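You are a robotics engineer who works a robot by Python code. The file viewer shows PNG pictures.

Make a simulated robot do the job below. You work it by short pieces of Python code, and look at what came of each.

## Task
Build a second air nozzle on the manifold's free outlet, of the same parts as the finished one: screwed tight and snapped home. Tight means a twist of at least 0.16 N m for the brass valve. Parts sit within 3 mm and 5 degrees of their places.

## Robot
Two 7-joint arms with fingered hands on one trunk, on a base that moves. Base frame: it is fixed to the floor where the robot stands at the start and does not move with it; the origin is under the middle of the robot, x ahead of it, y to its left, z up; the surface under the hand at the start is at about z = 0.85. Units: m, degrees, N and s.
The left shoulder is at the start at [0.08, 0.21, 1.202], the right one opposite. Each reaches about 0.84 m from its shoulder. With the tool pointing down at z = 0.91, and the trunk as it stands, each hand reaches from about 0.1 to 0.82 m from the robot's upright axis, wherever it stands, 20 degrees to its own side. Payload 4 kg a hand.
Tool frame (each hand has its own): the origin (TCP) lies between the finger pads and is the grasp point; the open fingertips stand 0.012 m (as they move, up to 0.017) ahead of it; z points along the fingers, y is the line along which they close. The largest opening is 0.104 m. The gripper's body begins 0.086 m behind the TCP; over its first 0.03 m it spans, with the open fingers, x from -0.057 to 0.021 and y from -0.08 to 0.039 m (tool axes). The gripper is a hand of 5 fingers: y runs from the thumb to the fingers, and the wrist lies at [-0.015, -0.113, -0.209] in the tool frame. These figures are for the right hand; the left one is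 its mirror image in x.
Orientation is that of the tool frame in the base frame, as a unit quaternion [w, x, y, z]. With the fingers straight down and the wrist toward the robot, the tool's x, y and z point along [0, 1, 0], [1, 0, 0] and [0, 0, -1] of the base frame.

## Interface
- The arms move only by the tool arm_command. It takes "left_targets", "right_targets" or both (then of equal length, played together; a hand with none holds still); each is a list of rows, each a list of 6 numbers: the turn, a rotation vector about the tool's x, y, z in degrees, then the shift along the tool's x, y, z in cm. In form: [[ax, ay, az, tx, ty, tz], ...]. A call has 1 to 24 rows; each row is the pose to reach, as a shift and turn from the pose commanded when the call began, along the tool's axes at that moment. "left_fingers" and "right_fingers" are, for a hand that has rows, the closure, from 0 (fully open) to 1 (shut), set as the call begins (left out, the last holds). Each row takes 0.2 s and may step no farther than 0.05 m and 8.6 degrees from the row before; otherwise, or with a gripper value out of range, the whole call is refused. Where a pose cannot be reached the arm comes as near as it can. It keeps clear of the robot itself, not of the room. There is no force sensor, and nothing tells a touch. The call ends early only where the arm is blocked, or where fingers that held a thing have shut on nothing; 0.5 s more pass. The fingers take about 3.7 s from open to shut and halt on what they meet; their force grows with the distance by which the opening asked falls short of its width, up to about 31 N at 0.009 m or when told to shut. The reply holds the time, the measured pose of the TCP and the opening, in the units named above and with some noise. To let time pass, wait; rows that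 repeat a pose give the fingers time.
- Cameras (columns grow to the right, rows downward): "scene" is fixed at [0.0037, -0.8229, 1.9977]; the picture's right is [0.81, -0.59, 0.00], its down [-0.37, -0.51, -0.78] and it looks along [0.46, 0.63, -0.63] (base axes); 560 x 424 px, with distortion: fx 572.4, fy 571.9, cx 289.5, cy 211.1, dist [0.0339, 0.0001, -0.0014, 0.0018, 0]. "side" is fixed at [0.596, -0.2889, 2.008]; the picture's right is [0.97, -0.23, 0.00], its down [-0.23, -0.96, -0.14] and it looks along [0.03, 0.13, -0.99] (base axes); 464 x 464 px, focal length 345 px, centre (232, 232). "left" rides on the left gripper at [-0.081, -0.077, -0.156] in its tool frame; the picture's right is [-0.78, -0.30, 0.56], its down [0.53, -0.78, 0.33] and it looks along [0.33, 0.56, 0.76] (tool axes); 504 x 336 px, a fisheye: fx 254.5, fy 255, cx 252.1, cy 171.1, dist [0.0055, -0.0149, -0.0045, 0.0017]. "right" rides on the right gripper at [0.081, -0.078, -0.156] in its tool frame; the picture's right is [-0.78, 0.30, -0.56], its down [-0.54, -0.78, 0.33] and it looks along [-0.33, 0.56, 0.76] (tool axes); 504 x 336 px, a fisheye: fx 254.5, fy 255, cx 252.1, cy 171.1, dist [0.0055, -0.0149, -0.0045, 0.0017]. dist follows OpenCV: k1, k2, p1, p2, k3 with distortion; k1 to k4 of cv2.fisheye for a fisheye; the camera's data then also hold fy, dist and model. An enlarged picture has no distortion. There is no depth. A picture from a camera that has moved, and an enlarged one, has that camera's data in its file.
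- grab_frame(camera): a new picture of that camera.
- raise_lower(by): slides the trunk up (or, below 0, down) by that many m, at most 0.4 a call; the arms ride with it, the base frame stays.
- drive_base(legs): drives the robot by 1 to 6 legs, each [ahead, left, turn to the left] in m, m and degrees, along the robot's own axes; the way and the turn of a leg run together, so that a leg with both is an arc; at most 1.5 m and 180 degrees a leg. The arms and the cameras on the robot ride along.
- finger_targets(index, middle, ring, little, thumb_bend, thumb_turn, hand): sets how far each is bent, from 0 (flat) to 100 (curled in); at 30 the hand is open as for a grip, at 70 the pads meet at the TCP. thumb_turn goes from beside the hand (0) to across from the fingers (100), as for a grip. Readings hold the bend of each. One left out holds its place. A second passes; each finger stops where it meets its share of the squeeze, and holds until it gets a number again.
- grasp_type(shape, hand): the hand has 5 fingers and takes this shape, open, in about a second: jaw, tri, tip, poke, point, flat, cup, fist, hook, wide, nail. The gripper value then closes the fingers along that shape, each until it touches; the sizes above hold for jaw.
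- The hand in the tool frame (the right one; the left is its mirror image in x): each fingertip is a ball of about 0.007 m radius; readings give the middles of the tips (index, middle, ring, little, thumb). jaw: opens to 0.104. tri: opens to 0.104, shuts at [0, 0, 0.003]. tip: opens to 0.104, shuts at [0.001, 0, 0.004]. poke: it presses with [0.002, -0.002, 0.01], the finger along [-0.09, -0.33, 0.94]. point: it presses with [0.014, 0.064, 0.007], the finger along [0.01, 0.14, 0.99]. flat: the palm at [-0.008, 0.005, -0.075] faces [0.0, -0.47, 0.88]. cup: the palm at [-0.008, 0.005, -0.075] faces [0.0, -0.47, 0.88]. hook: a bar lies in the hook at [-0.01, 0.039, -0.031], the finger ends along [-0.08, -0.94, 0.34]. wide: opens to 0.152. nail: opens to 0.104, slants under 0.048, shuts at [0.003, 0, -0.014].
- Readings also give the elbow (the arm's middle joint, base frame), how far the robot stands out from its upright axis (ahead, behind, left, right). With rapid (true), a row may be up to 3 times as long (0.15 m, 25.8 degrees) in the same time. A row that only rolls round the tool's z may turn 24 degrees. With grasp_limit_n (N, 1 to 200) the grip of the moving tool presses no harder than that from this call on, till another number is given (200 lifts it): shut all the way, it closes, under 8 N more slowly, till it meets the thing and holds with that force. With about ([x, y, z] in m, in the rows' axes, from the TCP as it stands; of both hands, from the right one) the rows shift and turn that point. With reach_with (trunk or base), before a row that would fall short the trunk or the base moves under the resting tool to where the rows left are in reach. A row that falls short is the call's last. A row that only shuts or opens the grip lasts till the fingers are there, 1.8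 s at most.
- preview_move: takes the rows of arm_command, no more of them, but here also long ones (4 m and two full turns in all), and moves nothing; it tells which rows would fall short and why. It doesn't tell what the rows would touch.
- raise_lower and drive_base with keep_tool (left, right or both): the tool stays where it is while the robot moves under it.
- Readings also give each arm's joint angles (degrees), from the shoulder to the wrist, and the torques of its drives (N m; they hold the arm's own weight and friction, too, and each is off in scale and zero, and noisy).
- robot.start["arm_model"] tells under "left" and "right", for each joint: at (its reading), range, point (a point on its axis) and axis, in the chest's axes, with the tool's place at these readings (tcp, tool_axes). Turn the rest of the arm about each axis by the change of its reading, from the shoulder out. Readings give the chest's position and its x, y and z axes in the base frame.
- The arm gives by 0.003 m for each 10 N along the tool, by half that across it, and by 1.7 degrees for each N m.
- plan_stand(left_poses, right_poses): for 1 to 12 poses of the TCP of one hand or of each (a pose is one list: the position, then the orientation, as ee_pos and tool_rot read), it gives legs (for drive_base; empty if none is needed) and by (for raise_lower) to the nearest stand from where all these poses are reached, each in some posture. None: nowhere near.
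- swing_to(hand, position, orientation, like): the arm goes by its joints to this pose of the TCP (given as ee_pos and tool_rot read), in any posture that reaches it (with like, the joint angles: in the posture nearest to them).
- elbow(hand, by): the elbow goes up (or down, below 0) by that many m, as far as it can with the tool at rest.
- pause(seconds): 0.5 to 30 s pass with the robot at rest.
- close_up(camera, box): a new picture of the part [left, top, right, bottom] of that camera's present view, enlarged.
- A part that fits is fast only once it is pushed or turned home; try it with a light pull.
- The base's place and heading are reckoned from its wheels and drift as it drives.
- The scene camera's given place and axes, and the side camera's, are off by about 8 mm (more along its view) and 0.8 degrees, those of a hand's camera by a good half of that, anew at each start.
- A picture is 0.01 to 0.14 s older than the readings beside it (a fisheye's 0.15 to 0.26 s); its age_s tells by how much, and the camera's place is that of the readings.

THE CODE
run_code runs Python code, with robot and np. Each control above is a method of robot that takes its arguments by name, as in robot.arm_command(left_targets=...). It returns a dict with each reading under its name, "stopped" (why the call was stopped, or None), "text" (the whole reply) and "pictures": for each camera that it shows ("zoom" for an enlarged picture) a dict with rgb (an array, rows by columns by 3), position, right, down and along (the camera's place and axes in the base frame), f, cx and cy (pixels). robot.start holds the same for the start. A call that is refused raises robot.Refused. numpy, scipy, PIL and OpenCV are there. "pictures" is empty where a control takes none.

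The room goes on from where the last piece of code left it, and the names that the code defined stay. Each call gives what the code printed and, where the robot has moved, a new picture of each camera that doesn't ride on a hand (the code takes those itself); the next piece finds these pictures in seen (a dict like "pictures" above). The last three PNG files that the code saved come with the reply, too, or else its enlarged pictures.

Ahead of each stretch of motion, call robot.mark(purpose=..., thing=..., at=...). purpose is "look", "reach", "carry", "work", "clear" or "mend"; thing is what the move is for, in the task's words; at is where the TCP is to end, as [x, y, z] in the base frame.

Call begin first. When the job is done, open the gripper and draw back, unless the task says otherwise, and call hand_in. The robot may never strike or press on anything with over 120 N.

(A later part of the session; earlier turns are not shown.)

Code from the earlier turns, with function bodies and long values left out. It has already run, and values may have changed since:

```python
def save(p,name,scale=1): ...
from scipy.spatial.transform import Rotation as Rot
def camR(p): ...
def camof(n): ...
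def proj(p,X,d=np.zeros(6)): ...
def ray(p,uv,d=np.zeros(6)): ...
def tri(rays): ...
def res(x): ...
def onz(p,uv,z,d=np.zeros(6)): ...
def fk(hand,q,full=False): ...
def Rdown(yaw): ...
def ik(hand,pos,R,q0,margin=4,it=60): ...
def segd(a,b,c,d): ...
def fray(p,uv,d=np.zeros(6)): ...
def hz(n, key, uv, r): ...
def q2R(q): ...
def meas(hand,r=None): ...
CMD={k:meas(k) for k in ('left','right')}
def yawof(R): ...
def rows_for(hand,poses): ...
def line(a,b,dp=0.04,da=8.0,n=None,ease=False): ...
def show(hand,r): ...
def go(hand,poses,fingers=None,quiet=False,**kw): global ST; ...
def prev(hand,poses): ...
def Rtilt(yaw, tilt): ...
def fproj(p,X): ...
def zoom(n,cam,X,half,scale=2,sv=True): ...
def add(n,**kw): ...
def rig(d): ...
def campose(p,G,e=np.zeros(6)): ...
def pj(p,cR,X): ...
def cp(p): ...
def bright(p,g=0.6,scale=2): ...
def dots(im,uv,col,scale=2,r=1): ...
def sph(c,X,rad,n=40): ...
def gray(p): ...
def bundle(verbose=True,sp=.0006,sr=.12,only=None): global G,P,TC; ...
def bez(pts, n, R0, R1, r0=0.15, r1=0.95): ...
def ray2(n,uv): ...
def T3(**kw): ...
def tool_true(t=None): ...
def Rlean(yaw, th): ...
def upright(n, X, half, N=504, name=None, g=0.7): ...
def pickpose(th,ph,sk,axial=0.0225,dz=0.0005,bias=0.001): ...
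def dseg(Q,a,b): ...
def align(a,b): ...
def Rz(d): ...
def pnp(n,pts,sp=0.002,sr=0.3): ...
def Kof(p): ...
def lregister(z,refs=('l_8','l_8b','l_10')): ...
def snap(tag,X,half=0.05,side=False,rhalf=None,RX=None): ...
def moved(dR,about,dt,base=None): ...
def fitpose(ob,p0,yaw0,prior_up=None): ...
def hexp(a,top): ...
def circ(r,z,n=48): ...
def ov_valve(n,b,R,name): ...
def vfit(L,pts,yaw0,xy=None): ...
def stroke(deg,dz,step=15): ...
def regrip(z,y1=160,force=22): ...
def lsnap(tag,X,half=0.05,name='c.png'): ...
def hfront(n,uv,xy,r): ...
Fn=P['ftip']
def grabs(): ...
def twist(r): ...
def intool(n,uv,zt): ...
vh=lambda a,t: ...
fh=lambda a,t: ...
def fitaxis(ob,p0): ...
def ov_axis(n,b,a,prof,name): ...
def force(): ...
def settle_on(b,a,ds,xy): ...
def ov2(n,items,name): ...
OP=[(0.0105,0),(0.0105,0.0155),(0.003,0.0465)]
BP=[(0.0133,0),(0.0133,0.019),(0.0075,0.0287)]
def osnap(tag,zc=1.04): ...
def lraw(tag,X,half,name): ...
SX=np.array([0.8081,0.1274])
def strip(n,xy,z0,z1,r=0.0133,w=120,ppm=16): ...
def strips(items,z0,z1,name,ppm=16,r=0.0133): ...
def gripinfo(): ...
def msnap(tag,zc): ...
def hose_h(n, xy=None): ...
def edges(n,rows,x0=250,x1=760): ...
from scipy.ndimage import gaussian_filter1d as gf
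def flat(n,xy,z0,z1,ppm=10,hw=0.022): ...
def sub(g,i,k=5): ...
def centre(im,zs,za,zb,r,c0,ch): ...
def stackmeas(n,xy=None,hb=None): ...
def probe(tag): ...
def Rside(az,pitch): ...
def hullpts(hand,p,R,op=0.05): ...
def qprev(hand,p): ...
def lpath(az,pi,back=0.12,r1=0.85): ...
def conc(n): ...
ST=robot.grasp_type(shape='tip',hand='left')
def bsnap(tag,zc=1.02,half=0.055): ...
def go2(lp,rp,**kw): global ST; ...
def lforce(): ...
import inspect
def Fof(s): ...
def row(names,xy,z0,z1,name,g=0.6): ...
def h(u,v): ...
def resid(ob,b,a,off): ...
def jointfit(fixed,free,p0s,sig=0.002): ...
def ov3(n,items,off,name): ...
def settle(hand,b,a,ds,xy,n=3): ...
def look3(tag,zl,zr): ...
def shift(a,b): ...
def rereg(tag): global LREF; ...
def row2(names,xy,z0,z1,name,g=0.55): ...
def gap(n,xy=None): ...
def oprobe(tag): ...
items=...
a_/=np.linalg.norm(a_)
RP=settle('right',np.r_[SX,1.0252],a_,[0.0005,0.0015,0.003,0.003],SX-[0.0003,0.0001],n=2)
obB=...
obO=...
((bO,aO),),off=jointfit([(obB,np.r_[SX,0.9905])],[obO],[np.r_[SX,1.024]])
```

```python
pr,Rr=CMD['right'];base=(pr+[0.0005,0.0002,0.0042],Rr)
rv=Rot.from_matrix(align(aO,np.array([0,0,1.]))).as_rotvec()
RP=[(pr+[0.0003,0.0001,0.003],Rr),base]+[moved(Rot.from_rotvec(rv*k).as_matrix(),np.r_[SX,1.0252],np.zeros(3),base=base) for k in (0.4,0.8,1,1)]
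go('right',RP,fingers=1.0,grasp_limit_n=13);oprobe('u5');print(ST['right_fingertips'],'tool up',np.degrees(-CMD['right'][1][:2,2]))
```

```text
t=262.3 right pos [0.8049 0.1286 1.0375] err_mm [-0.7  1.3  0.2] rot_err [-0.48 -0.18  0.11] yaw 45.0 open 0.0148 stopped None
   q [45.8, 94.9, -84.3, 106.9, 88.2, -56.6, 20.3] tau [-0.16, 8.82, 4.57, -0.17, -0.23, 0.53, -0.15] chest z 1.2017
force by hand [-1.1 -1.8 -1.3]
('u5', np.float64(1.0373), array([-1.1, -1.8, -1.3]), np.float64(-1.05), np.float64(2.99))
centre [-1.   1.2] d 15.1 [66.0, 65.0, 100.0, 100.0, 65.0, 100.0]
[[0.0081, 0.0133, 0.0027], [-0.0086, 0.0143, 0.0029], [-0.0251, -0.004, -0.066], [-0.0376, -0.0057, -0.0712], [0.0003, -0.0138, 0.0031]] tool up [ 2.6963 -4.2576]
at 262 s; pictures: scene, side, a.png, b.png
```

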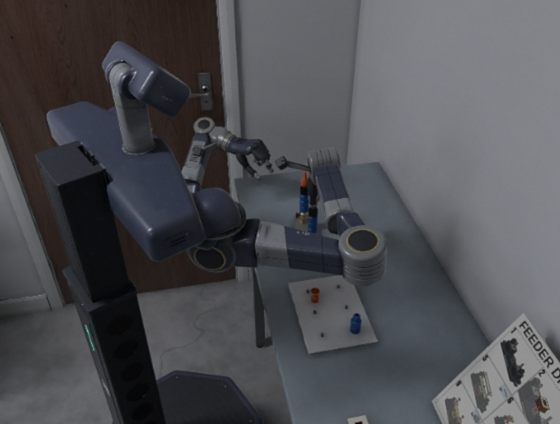

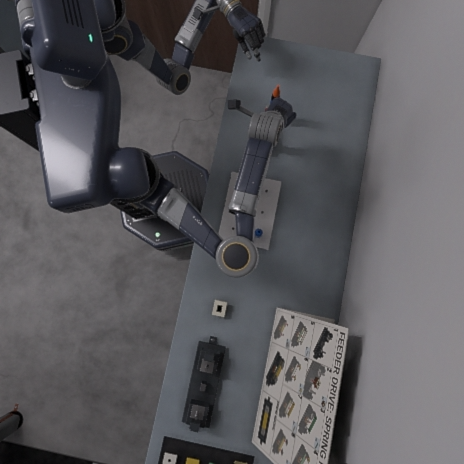

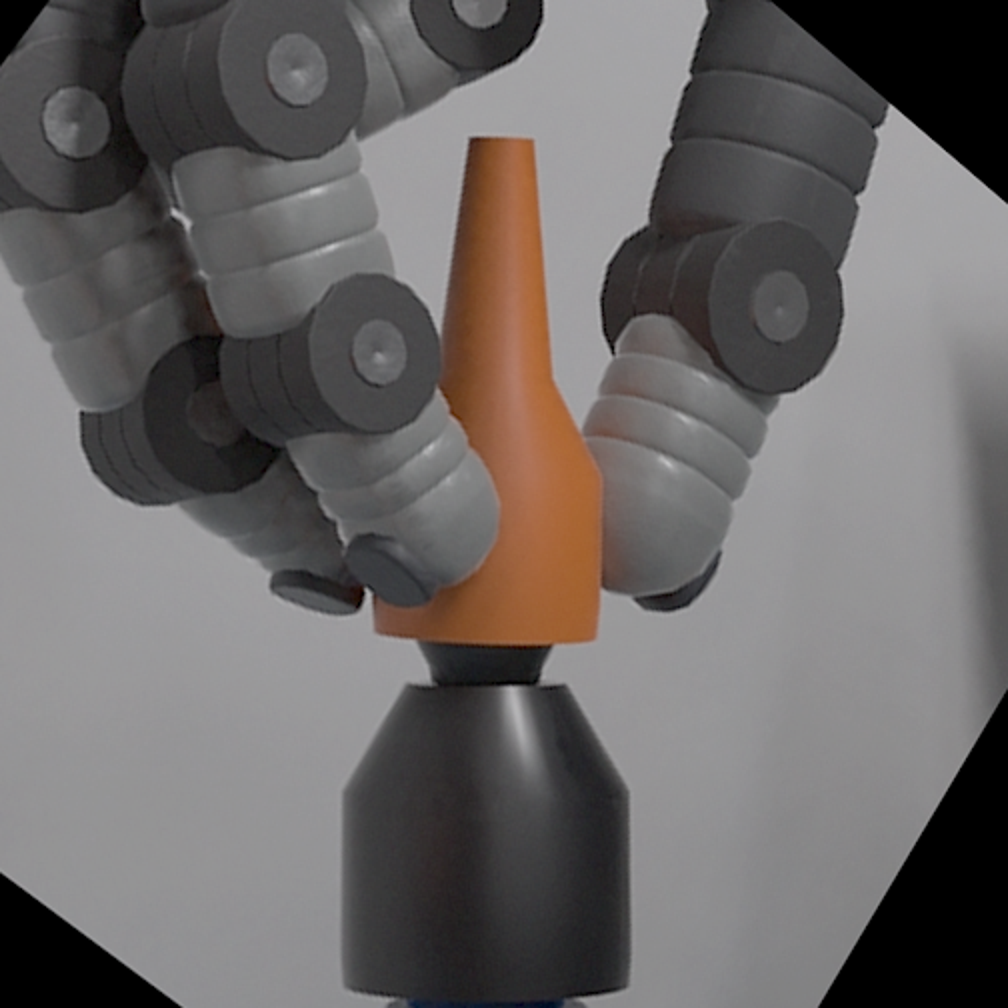

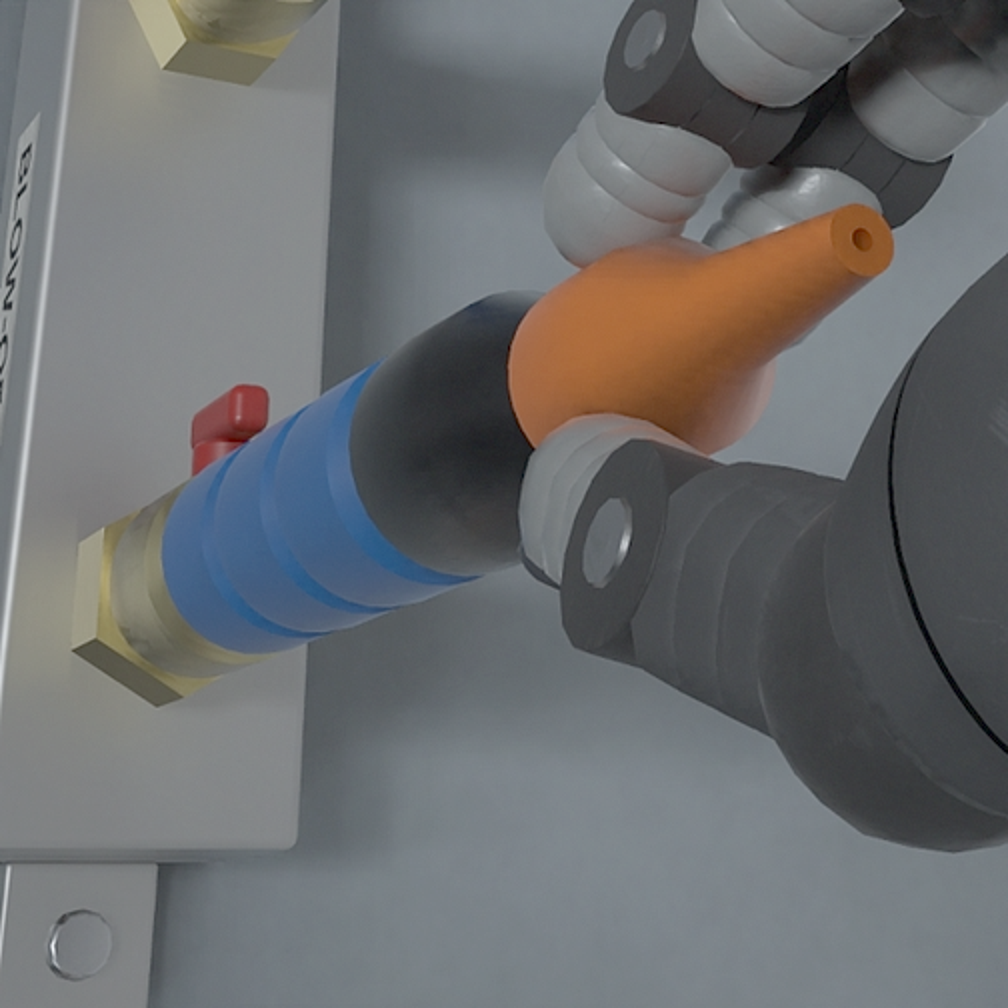

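```python
obB=[('l_u5tu','c',(0.0075,0.0287),[(407,686),(567,686)]),('l_u5tu','sil',0.0133,[(342.5,810),(343,970),(630,810),(630.5,970)]),
     ('r_u5','c',(0.0133,0.019),[(520,291)]),
     ('r_u5','c',(0.0133,0.0),[(350,445),(363,388),(368,515),(412,562)]),('r_u5','sil',0.0133,[(440,323),(495,570)]),
     ('r_u5','c',(0.0133,-0.0645),[(162,555),(176,500),(182,618),(240,653)])]
obO=[('l_u5tu','pt',0.0465,[(502,138)]),('l_u5tu','sil',0.0105,[(373.5,612),(373,626),(601,590),(598.5,630)]),('l_u5tu','c',(0.0105,0.0),[(440,643),(550,644)]),
     ('r_u5','pt',0.0465,[(862,240)]),('r_u5','c',(0.0105,0.0),[(509,375),(523,320),(530,443),(560,284)]),('r_u5','c',(0.0105,0.0155),[(665,237),(768,410)])]
((bO,aO),),off=jointfit([(obB,np.r_[SX,0.9905])],[obO],[np.r_[SX,1.024]])
```

```text
base [0.8085 0.127  1.0229] off [ 0.38 -0.4 ] tilt [-2.43  1.05]
{'l_u5tu': array([ 0.4, -4.4,  1.1]), 'r_u5': array([ 0.4, -2.2, -1.5])} rms 1.0
at 262 s; pictures: none, as the robot has not moved
```

```python
pr,Rr=CMD['right']
RP=[(pr+[0,0,-d],Rr) for d in (0.002,0.004,0.0055,0.0055)]
go('right',RP,fingers=1.0,grasp_limit_n=15);oprobe('u6');print(ST['right_fingertips'])
```

```text
t=263.2 right pos [0.8071 0.1274 1.0355] err_mm [1.5 0.1 3.7] rot_err [ 0.07 -0.03  0.11] yaw 45.0 open 0.0156 stopped None
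   q [45.8, 94.1, -84.6, 106.5, 87.9, -56.2, 20.0] tau [-0.94, 7.51, 2.05, -0.11, -0.22, -0.01, -0.28] chest z 1.2027
force by hand [ 0.2 -0.  -9.5]
('u6', np.float64(1.0318), array([ 0.2, -0. , -9.5]), np.float64(-1.11), np.float64(3.08))
centre [-2.1  0.9] d 14.9 [67.0, 66.0, 100.0, 100.0, 65.0, 100.0]
[[0.0085, 0.0114, 0.0028], [-0.0086, 0.0143, 0.0029], [-0.0251, -0.004, -0.066], [-0.0376, -0.0057, -0.0712], [0.0003, -0.0138, 0.0031]]
at 263 s; pictures: scene, side, a.png, b.png
```

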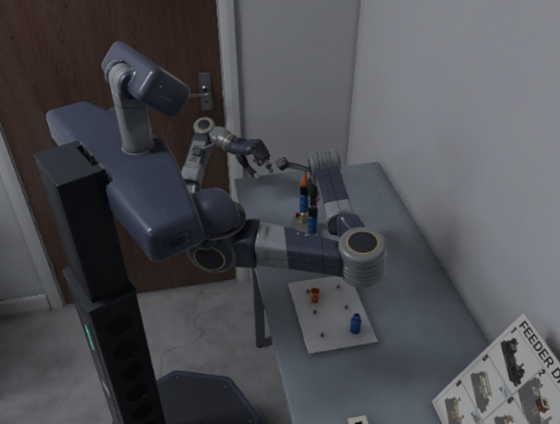

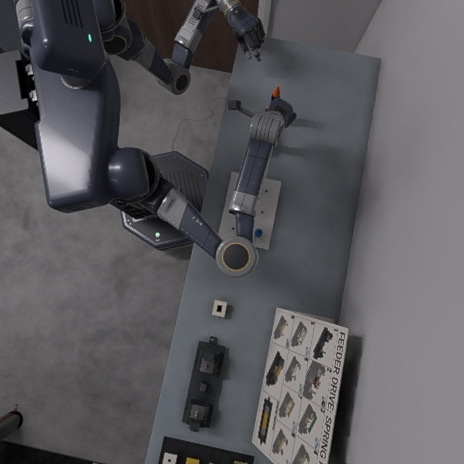

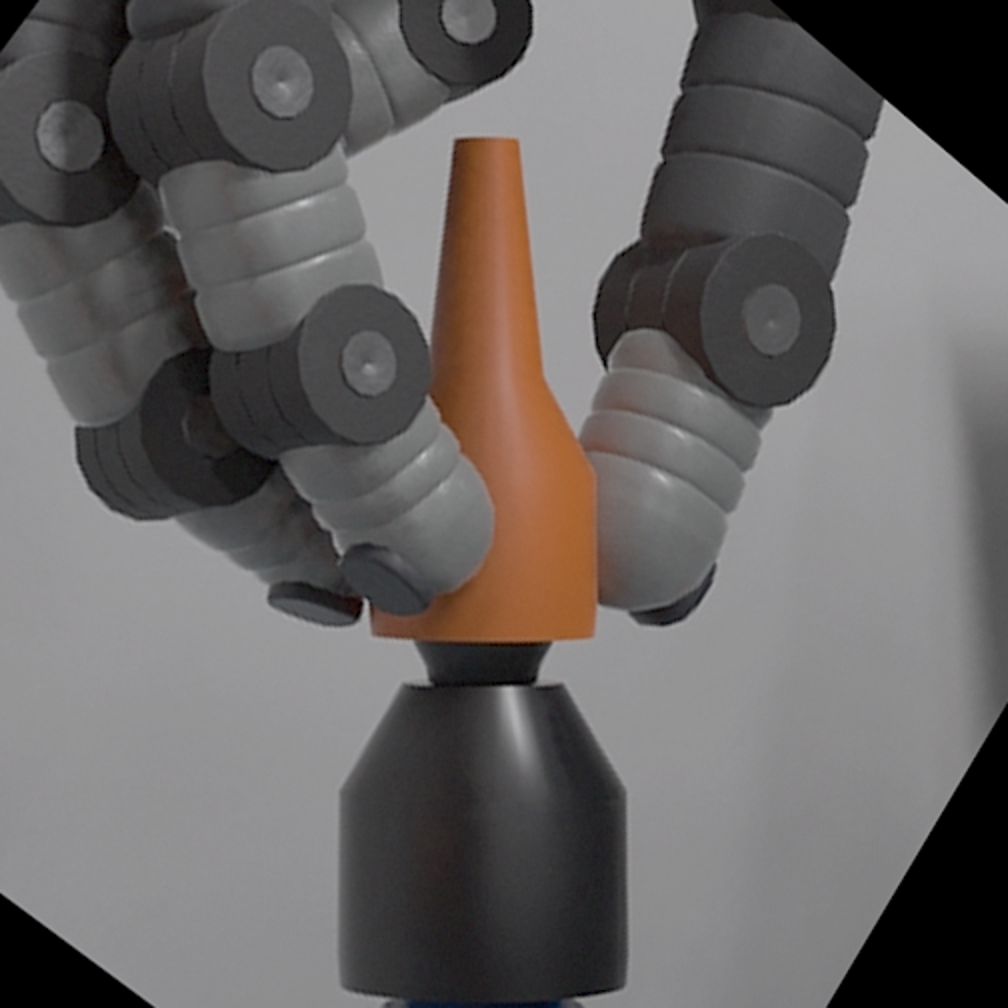

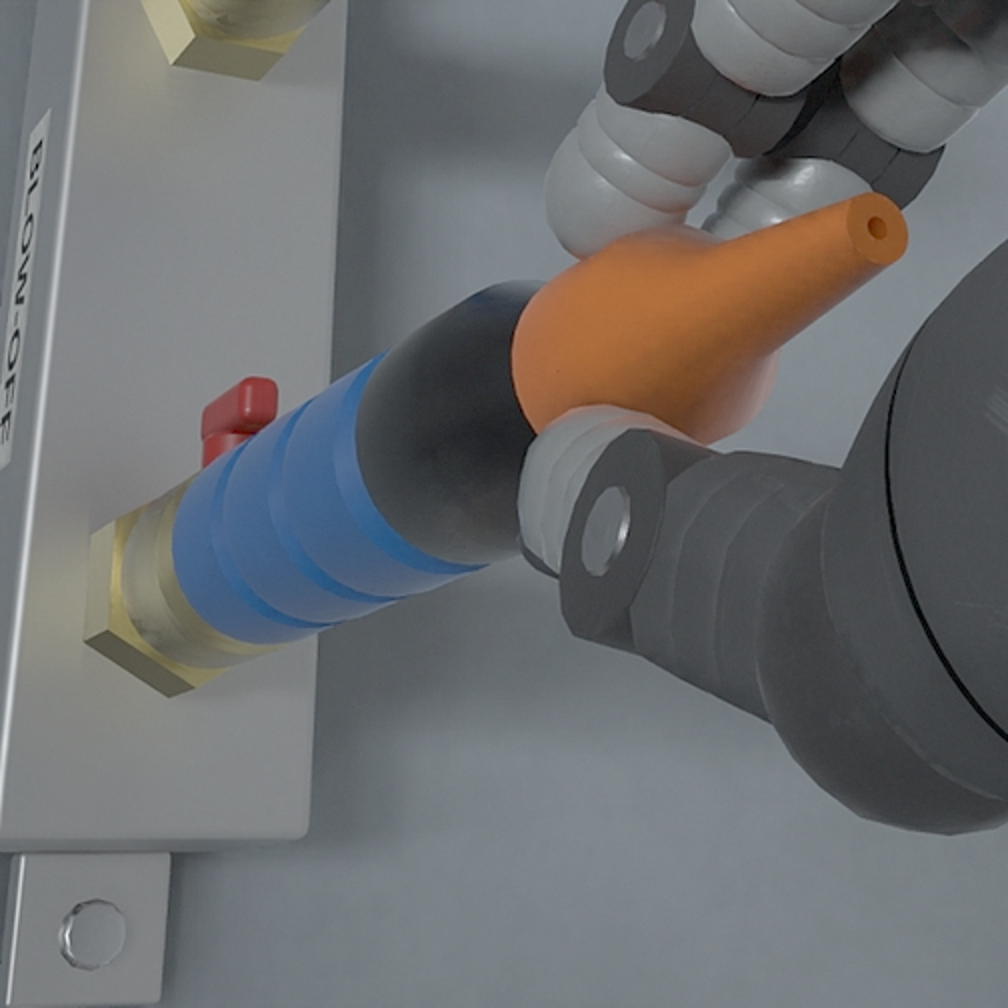

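```python
pr,Rr=CMD['right']
RP=[(pr+[-0.0002,0,-d],Rr) for d in (0.001,0.002,0.002)]
go('right',RP);oprobe('u7');print(ST['right_fingertips'])
```

```text
t=264.1 right pos [0.8067 0.1279 1.0348] err_mm [1.3 0.6 5. ] rot_err [ 0.28 -0.12 -0.01] yaw 44.9 open 0.0157 stopped None
   q [45.8, 94.0, -84.6, 106.6, 87.8, -56.1, 20.1] tau [-0.64, 6.89, 1.13, 0.9, -0.29, -0.21, -0.2] chest z 1.2026
force by hand [ -0.2   0.3 -11.4]
('u7', np.float64(1.0298), array([ -0.2,   0.3, -11.4]), np.float64(-1.11), np.float64(2.49))
centre [-2.1  0.9] d 14.9 [67.0, 66.0, 100.0, 100.0, 65.0, 100.0]
[[0.0085, 0.0114, 0.0028], [-0.0086, 0.0143, 0.0029], [-0.0251, -0.004, -0.066], [-0.0376, -0.0057, -0.0712], [0.0003, -0.0138, 0.0031]]
at 264 s; pictures: scene, side, a.png, b.png
```

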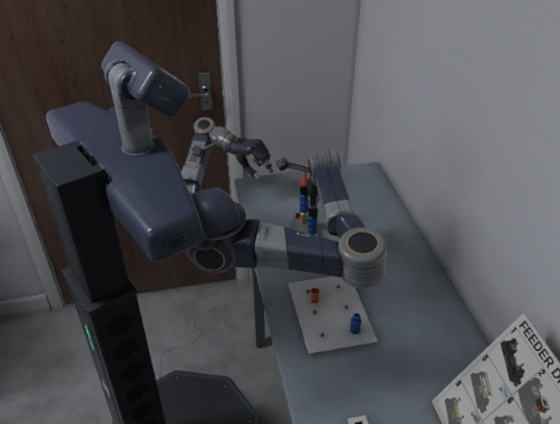

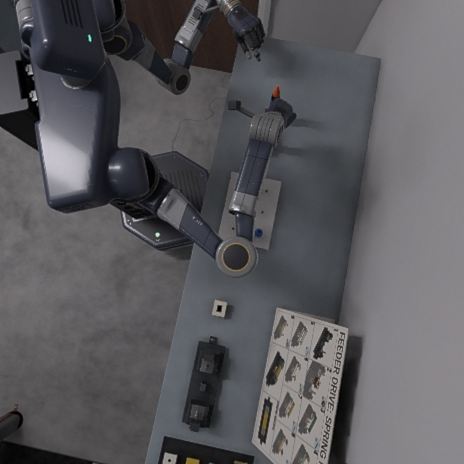

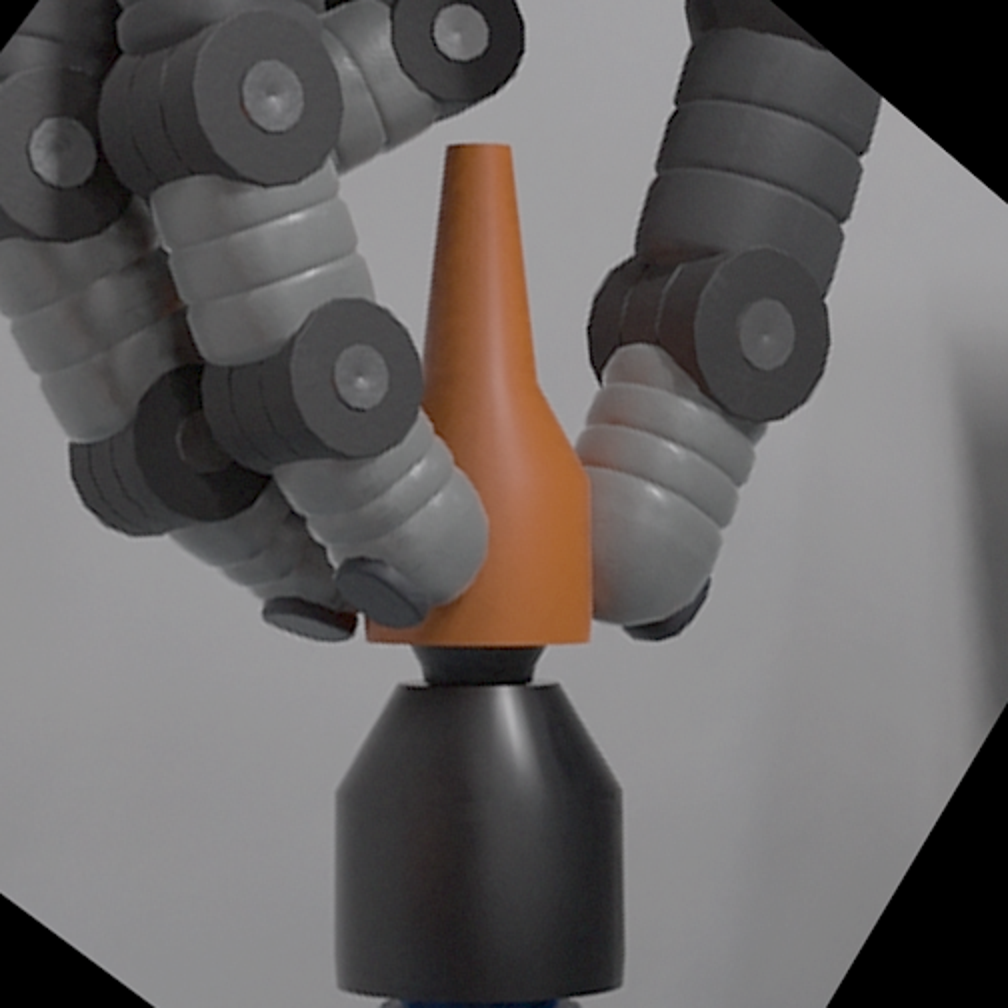

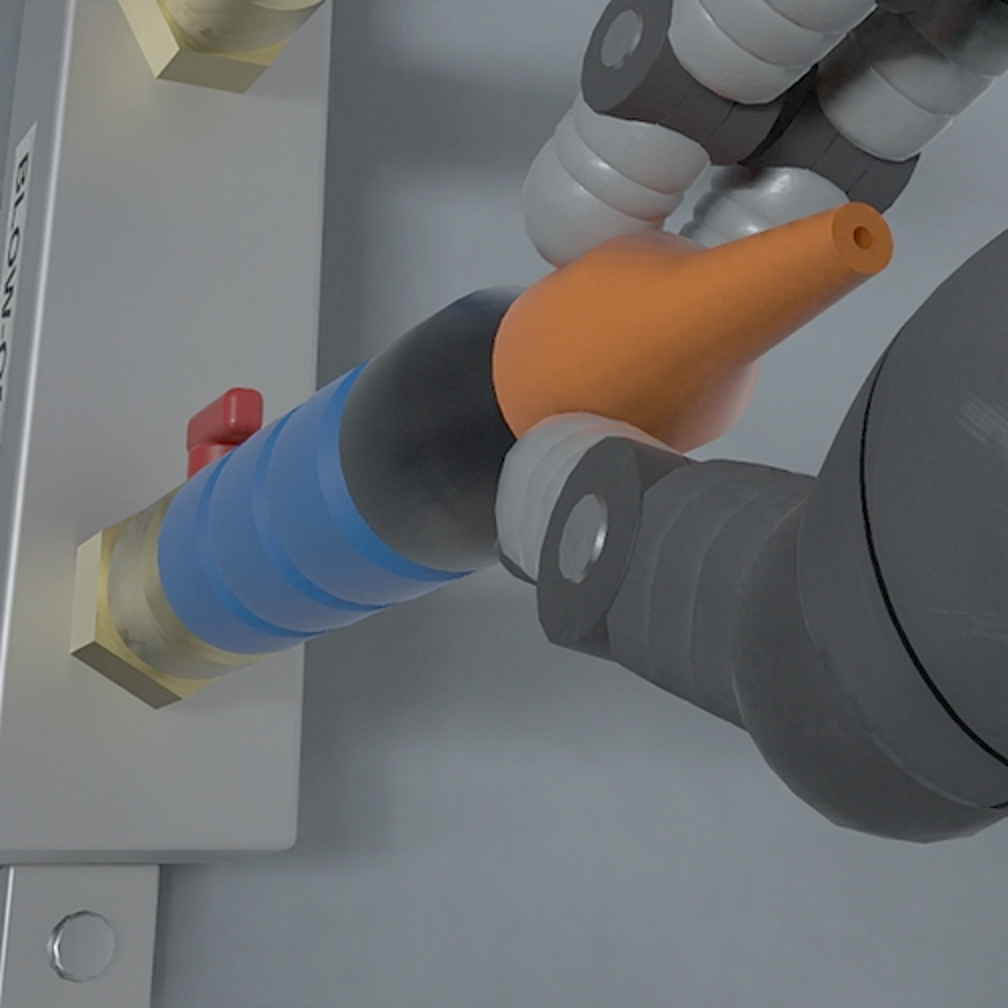

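```python
pr,Rr=CMD['right']
RP=[(pr+[-0.0008,-0.0002,-d],Rr) for d in (0.0015,0.0022)]
go('right',RP);oprobe('u8');print(ST['right_fingertips'])
```

```text
t=264.7 right pos [0.8061 0.1276 1.0319] err_mm [1.5 0.5 4.3] rot_err [ 0.07 -0.03  0.  ] yaw 44.9 open 0.0157 stopped None
   q [45.9, 93.7, -85.0, 106.7, 87.4, -55.8, 20.1] tau [-0.55, 7.84, 2.13, 0.93, -0.24, -0.02, -0.15] chest z 1.2026
force by hand [-1.1 -0.6 -7.7]
('u8', np.float64(1.0276), array([-1.1, -0.6, -7.7]), np.float64(-1.11), np.float64(1.16))
centre [-2.1  0.9] d 14.9 [67.0, 66.0, 100.0, 100.0, 65.0, 100.0]
[[0.0085, 0.0114, 0.0028], [-0.0086, 0.0143, 0.0029], [-0.0251, -0.004, -0.066], [-0.0376, -0.0057, -0.0712], [0.0003, -0.0138, 0.0031]]
at 265 s; pictures: scene, side, a.png, b.png
```

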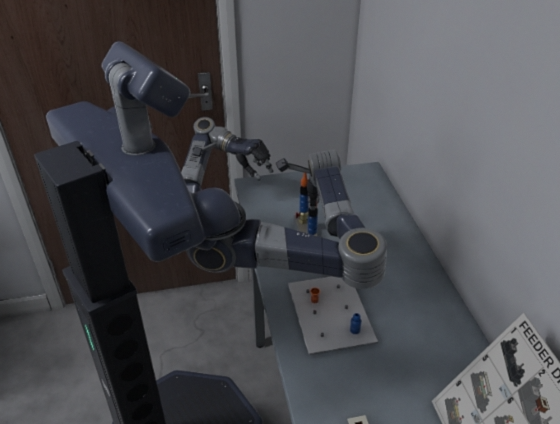

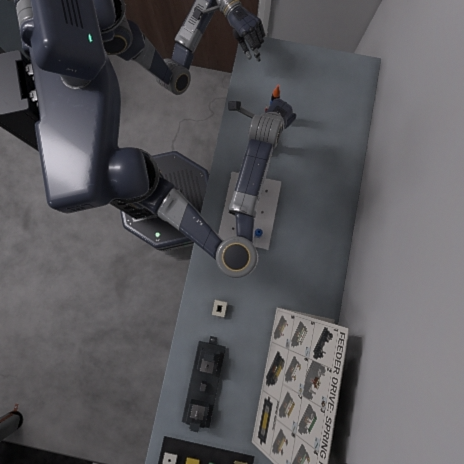

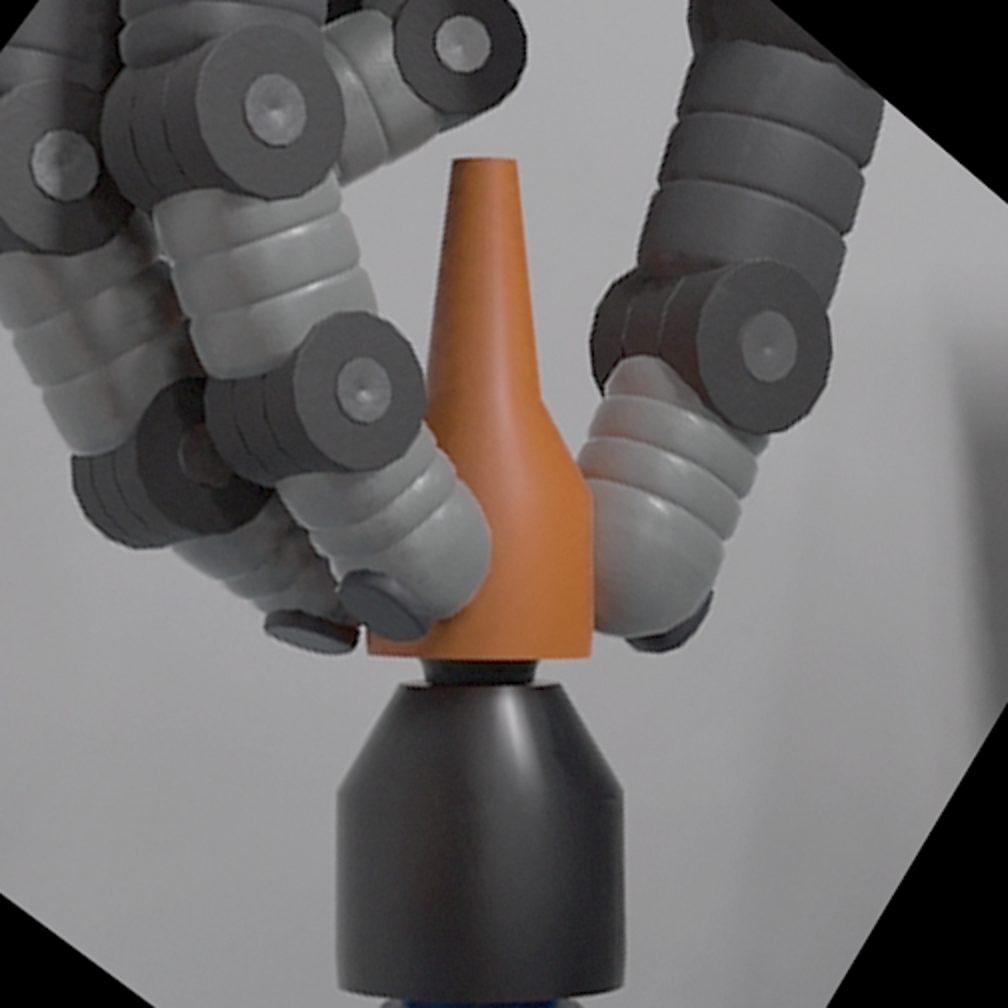

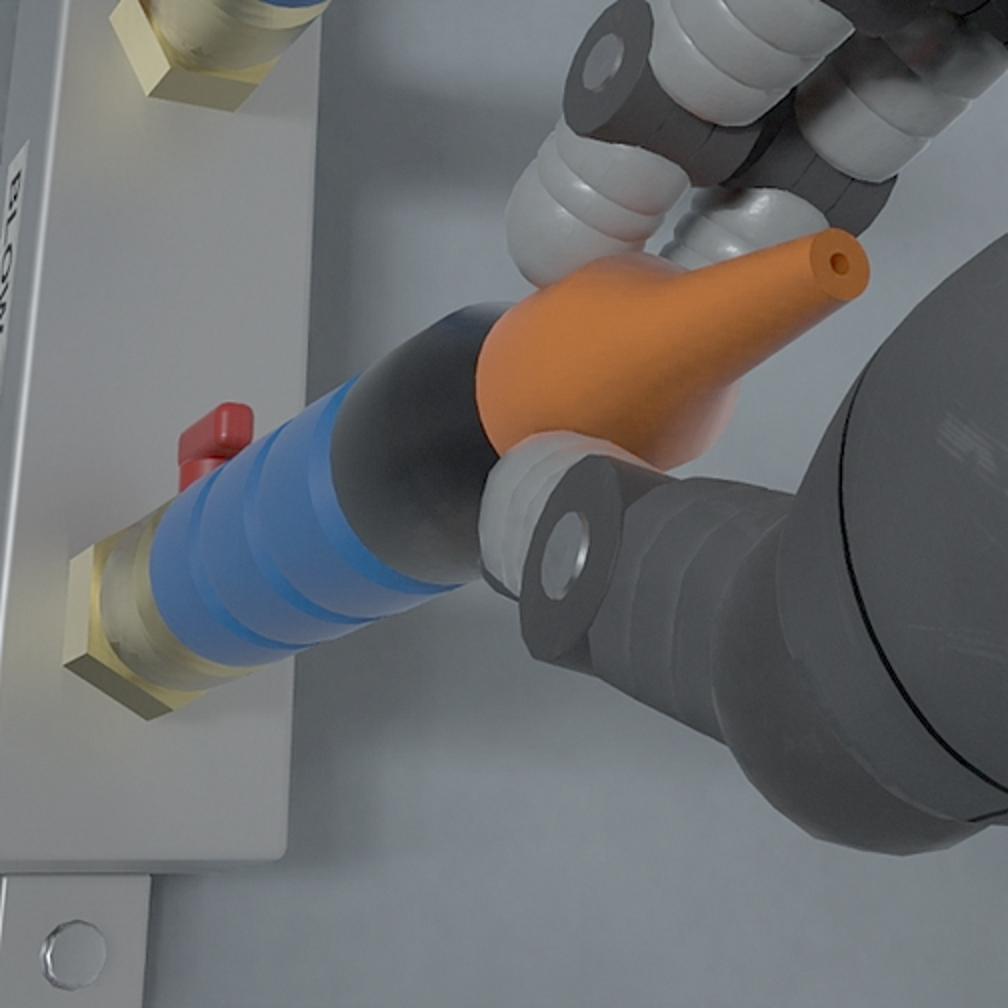

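```python
pr,Rr=CMD['right']
go('right',[(pr+[-0.0002,0,0],Rr)]);oprobe('u9');print(ST['right_fingertips'])
```

```text
t=265.2 right pos [0.806  0.1277 1.0315] err_mm [1.6 0.6 3.9] rot_err [ 0.18 -0.08 -0.  ] yaw 44.9 open 0.0157 stopped None
   q [45.9, 93.6, -85.1, 106.8, 87.2, -55.7, 20.2] tau [-0.7, 7.23, 1.47, 0.49, -0.15, -0.22, -0.21] chest z 1.2027
force by hand [ -0.8  -0.2 -10.2]
('u9', np.float64(1.0276), array([ -0.8,  -0.2, -10.2]), np.float64(-1.1), np.float64(-0.95))
centre [-2.1  0.9] d 14.9 [67.0, 66.0, 100.0, 100.0, 65.0, 100.0]
[[0.0085, 0.0114, 0.0028], [-0.0086, 0.0143, 0.0029], [-0.0251, -0.004, -0.066], [-0.0376, -0.0057, -0.0712], [0.0003, -0.0138, 0.0031]]
at 265 s; pictures: scene, side, a.png, b.png
```

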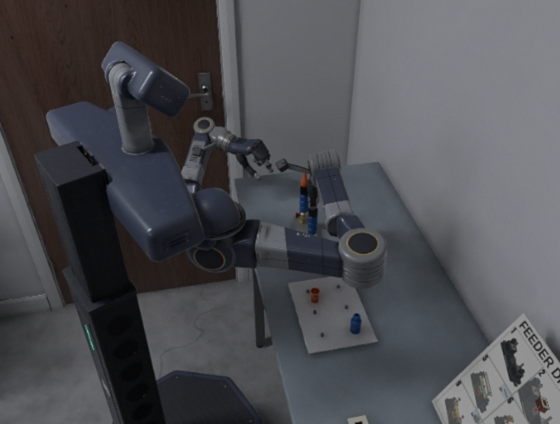

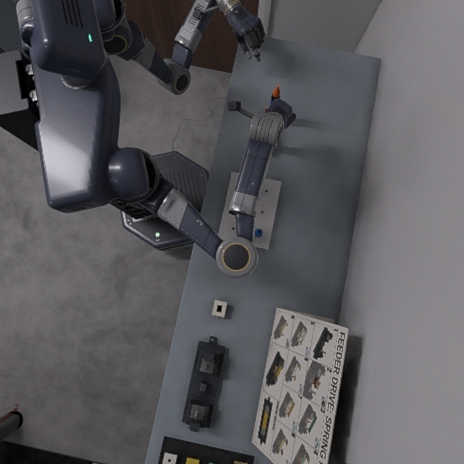

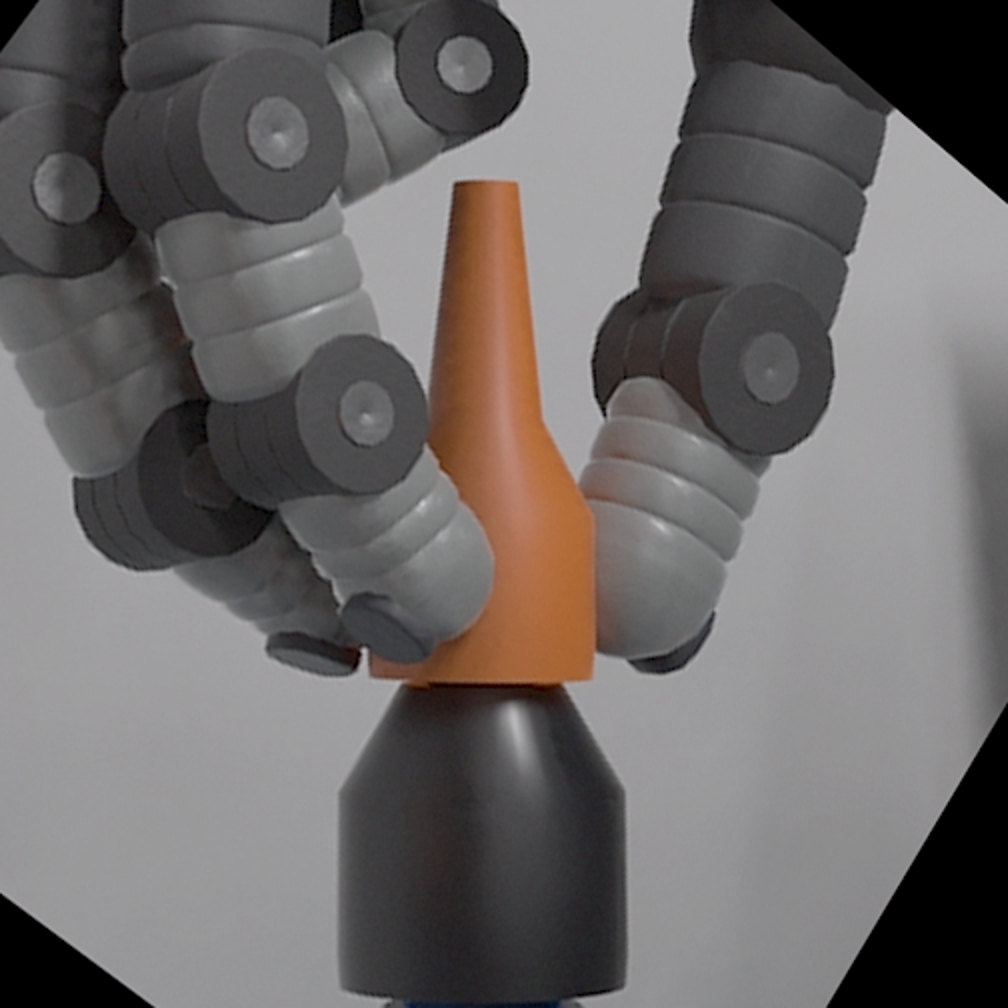

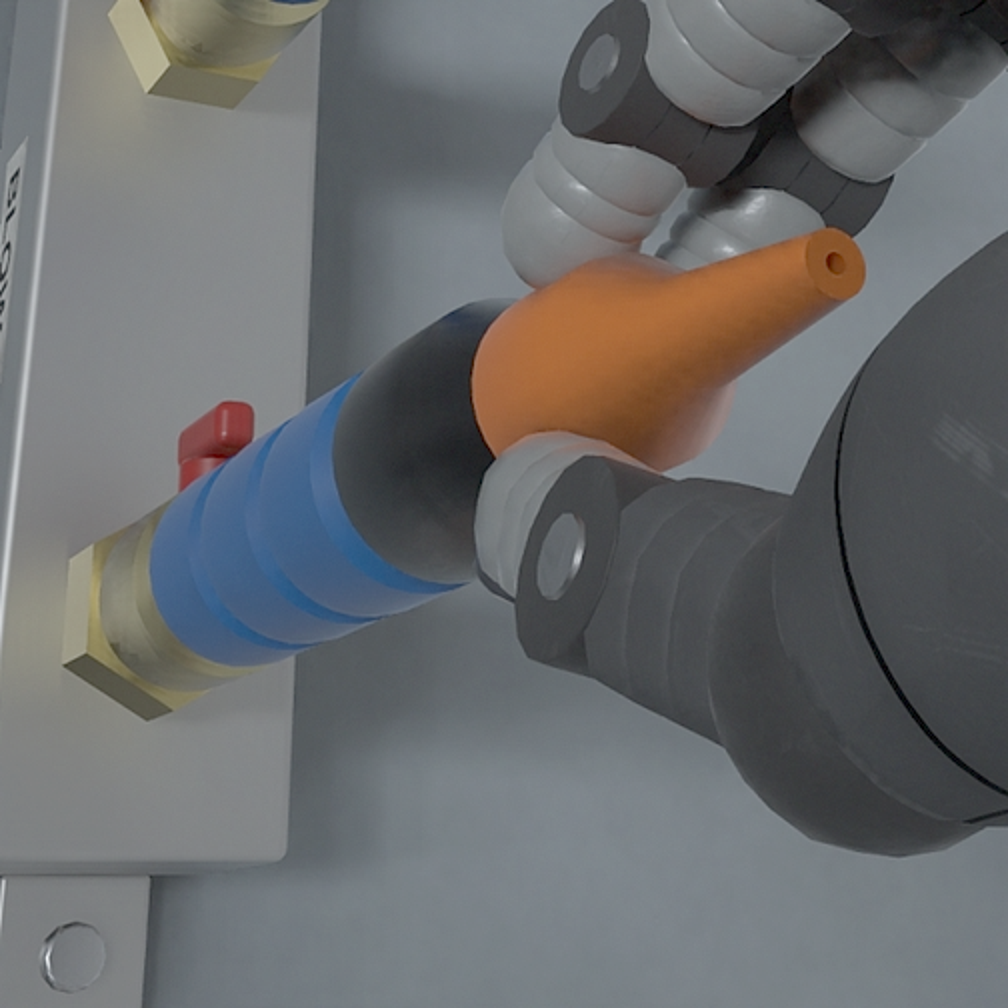

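```python
def edges(im,i0,i1,j0,j1,sign):
    # sub-pixel column of the strongest luminance step in each row
    L=gf(im.mean(2),1.2,axis=1,order=1)*sign if 'axis' in inspect.signature(gf).parameters else None
    out=[]
    for i in range(i0,i1):
        g=L[i];j=j0+g[j0:j1].argmax();out.append(sub(g,j))
    return np.array(out)
def seat(n,xy=None):
    xy=SX if xy is None else xy
    top=gap(n,xy);im,zs,us=flat(n,xy,top-0.082,top+0.002)
    # rows: 20 = top of the tip
    def wid(i0,i1,r0,r1,ch=None):
        I=im if ch is None else im[...,[ch]]
        l=edges(I,i0,i1,max(1,220-r1-40),220-r0+35,-1);r=edges(I,i0,i1,220+r0-35,min(438,220+r1+40),1);return np.arange(i0,i1),l,r
    i,l,r=wid(640,700,133,133);W=np.median(r-l);cb=np.polyfit(i,(l+r)/2,1);s=266/W
    i2,l2,r2=wid(545,585,95,125);pw=np.polyfit(i2,(r2-l2)*s,1);zc=(230-pw[1])/pw[0];cc=np.mean((l2+r2)/2)
    i3,l3,r3=wid(30,90,30,36,2);ct=np.mean((l3+r3)/2)
    print('%-8s W %.1f  top-to-cone %.3f mm (scaled %.3f)  centres: body %.1f cone %.1f spout %.1f'%(n,W,(zc-20)/10,(zc-20)/10*s,np.polyval(cb,670),cc,ct))
for n in ['l_o4','l_o5t','l_m1t','l_m4','l_m5','l_m7t','l_m8t','l_n3','l_n4t','l_n5t','l_n7t','l_p1t','l_p2t','l_q3t','l_q5t','l_q6t','l_u9t']:
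    try: seat(n)
    except Exception as e: print(n,e)
seat('l_fc',Fn);seat('l_u1bf',Fn)
```

```text
l_o4     W 268.7  top-to-cone 54.220 mm (scaled 53.675)  centres: body 213.0 cone 212.7 spout 207.7
l_o5t    W 267.3  top-to-cone 53.401 mm (scaled 53.143)  centres: body 204.8 cone 203.9 spout 189.4
l_m1t    W 269.1  top-to-cone 54.120 mm (scaled 53.491)  centres: body 231.7 cone 232.4 spout 248.6
l_m4     W 268.5  top-to-cone 53.775 mm (scaled 53.267)  centres: body 211.0 cone 211.1 spout 212.7
l_m5     W 269.1  top-to-cone 53.991 mm (scaled 53.372)  centres: body 224.1 cone 224.2 spout 224.6
l_m7t    W 269.2  top-to-cone 53.950 mm (scaled 53.301)  centres: body 216.4 cone 216.3 spout 214.1
l_m8t    W 269.2  top-to-cone 53.983 mm (scaled 53.341)  centres: body 212.6 cone 212.0 spout 202.4
l_n3     W 268.7  top-to-cone 53.831 mm (scaled 53.299)  centres: body 210.2 cone 210.3 spout 210.9
l_n4t    W 268.8  top-to-cone 53.742 mm (scaled 53.176)  centres: body 218.3 cone 218.3 spout 220.2
l_n5t    W 268.9  top-to-cone 53.777 mm (scaled 53.191)  centres: body 217.9 cone 217.9 spout 219.9
l_n7t    W 268.9  top-to-cone 53.801 mm (scaled 53.217)  centres: body 214.7 cone 214.7 spout 215.5
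l_p1t    W 269.0  top-to-cone 53.790 mm (scaled 53.189)  centres: body 215.8 cone 215.7 spout 216.6
l_p2t    W 268.9  top-to-cone 53.831 mm (scaled 53.258)  centres: body 203.7 cone 203.2 spout 197.1
l_q3t    W 269.1  top-to-cone 53.868 mm (scaled 53.245)  centres: body 214.3 cone 214.3 spout 218.3
l_q5t    W 268.7  top-to-cone 53.752 mm (scaled 53.203)  centres: body 213.0 cone 212.9 spout 214.7
l_q6t    W 268.5  top-to-cone 53.730 mm (scaled 53.228)  centres: body 216.4 cone 216.3 spout 218.5
l_u9t    W 268.9  top-to-cone 54.078 mm (scaled 53.490)  centres: body 204.7 cone 204.7 spout 207.5
l_fc     W 267.1  top-to-cone 54.898 mm (scaled 54.675)  centres: body 217.9 cone 217.5 spout 216.2
l_u1bf   W 266.3  top-to-cone 54.788 mm (scaled 54.721)  centres: body 217.7 cone 217.2 spout 216.5
at 265 s; pictures: none, as the robot has not moved
```

```python
pr,Rr=CMD['right']
go('right',[(pr+[-0.0004,-0.0001,-d],Rr) for d in (0.0015,0.0027,0.0027)]);oprobe('v1');seat('l_u9t');seat('l_v1t');print(ST['right_fingertips'])
```

```text
t=266.0 right pos [0.8058 0.1283 1.0316] err_mm [1.8 1.3 6.7] rot_err [ 0.24 -0.22 -0.01] yaw 44.9 open 0.0156 stopped None
   q [46.0, 93.4, -85.2, 107.0, 86.8, -55.6, 20.4] tau [-1.54, 6.77, 0.37, 0.42, 0.04, -0.59, -0.29] chest z 1.2027
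force by hand [ -0.9   0.6 -14. ]
('v1', np.float64(1.0249), array([ -0.9,   0.6, -14. ]), np.float64(-1.09), np.float64(-1.13))
centre [-2.1  0.9] d 14.9 [67.0, 66.0, 100.0, 100.0, 65.0, 100.0]
l_u9t    W 268.9  top-to-cone 54.078 mm (scaled 53.490)  centres: body 204.7 cone 204.7 spout 207.5
l_v1t    W 269.0  top-to-cone 53.781 mm (scaled 53.172)  centres: body 208.1 cone 208.3 spout 212.5
[[0.0085, 0.0114, 0.0028], [-0.0086, 0.0143, 0.0029], [-0.0251, -0.004, -0.066], [-0.0376, -0.0057, -0.0712], [0.0003, -0.0138, 0.0031]]
at 266 s; pictures: scene, side, a.png, b.png
```

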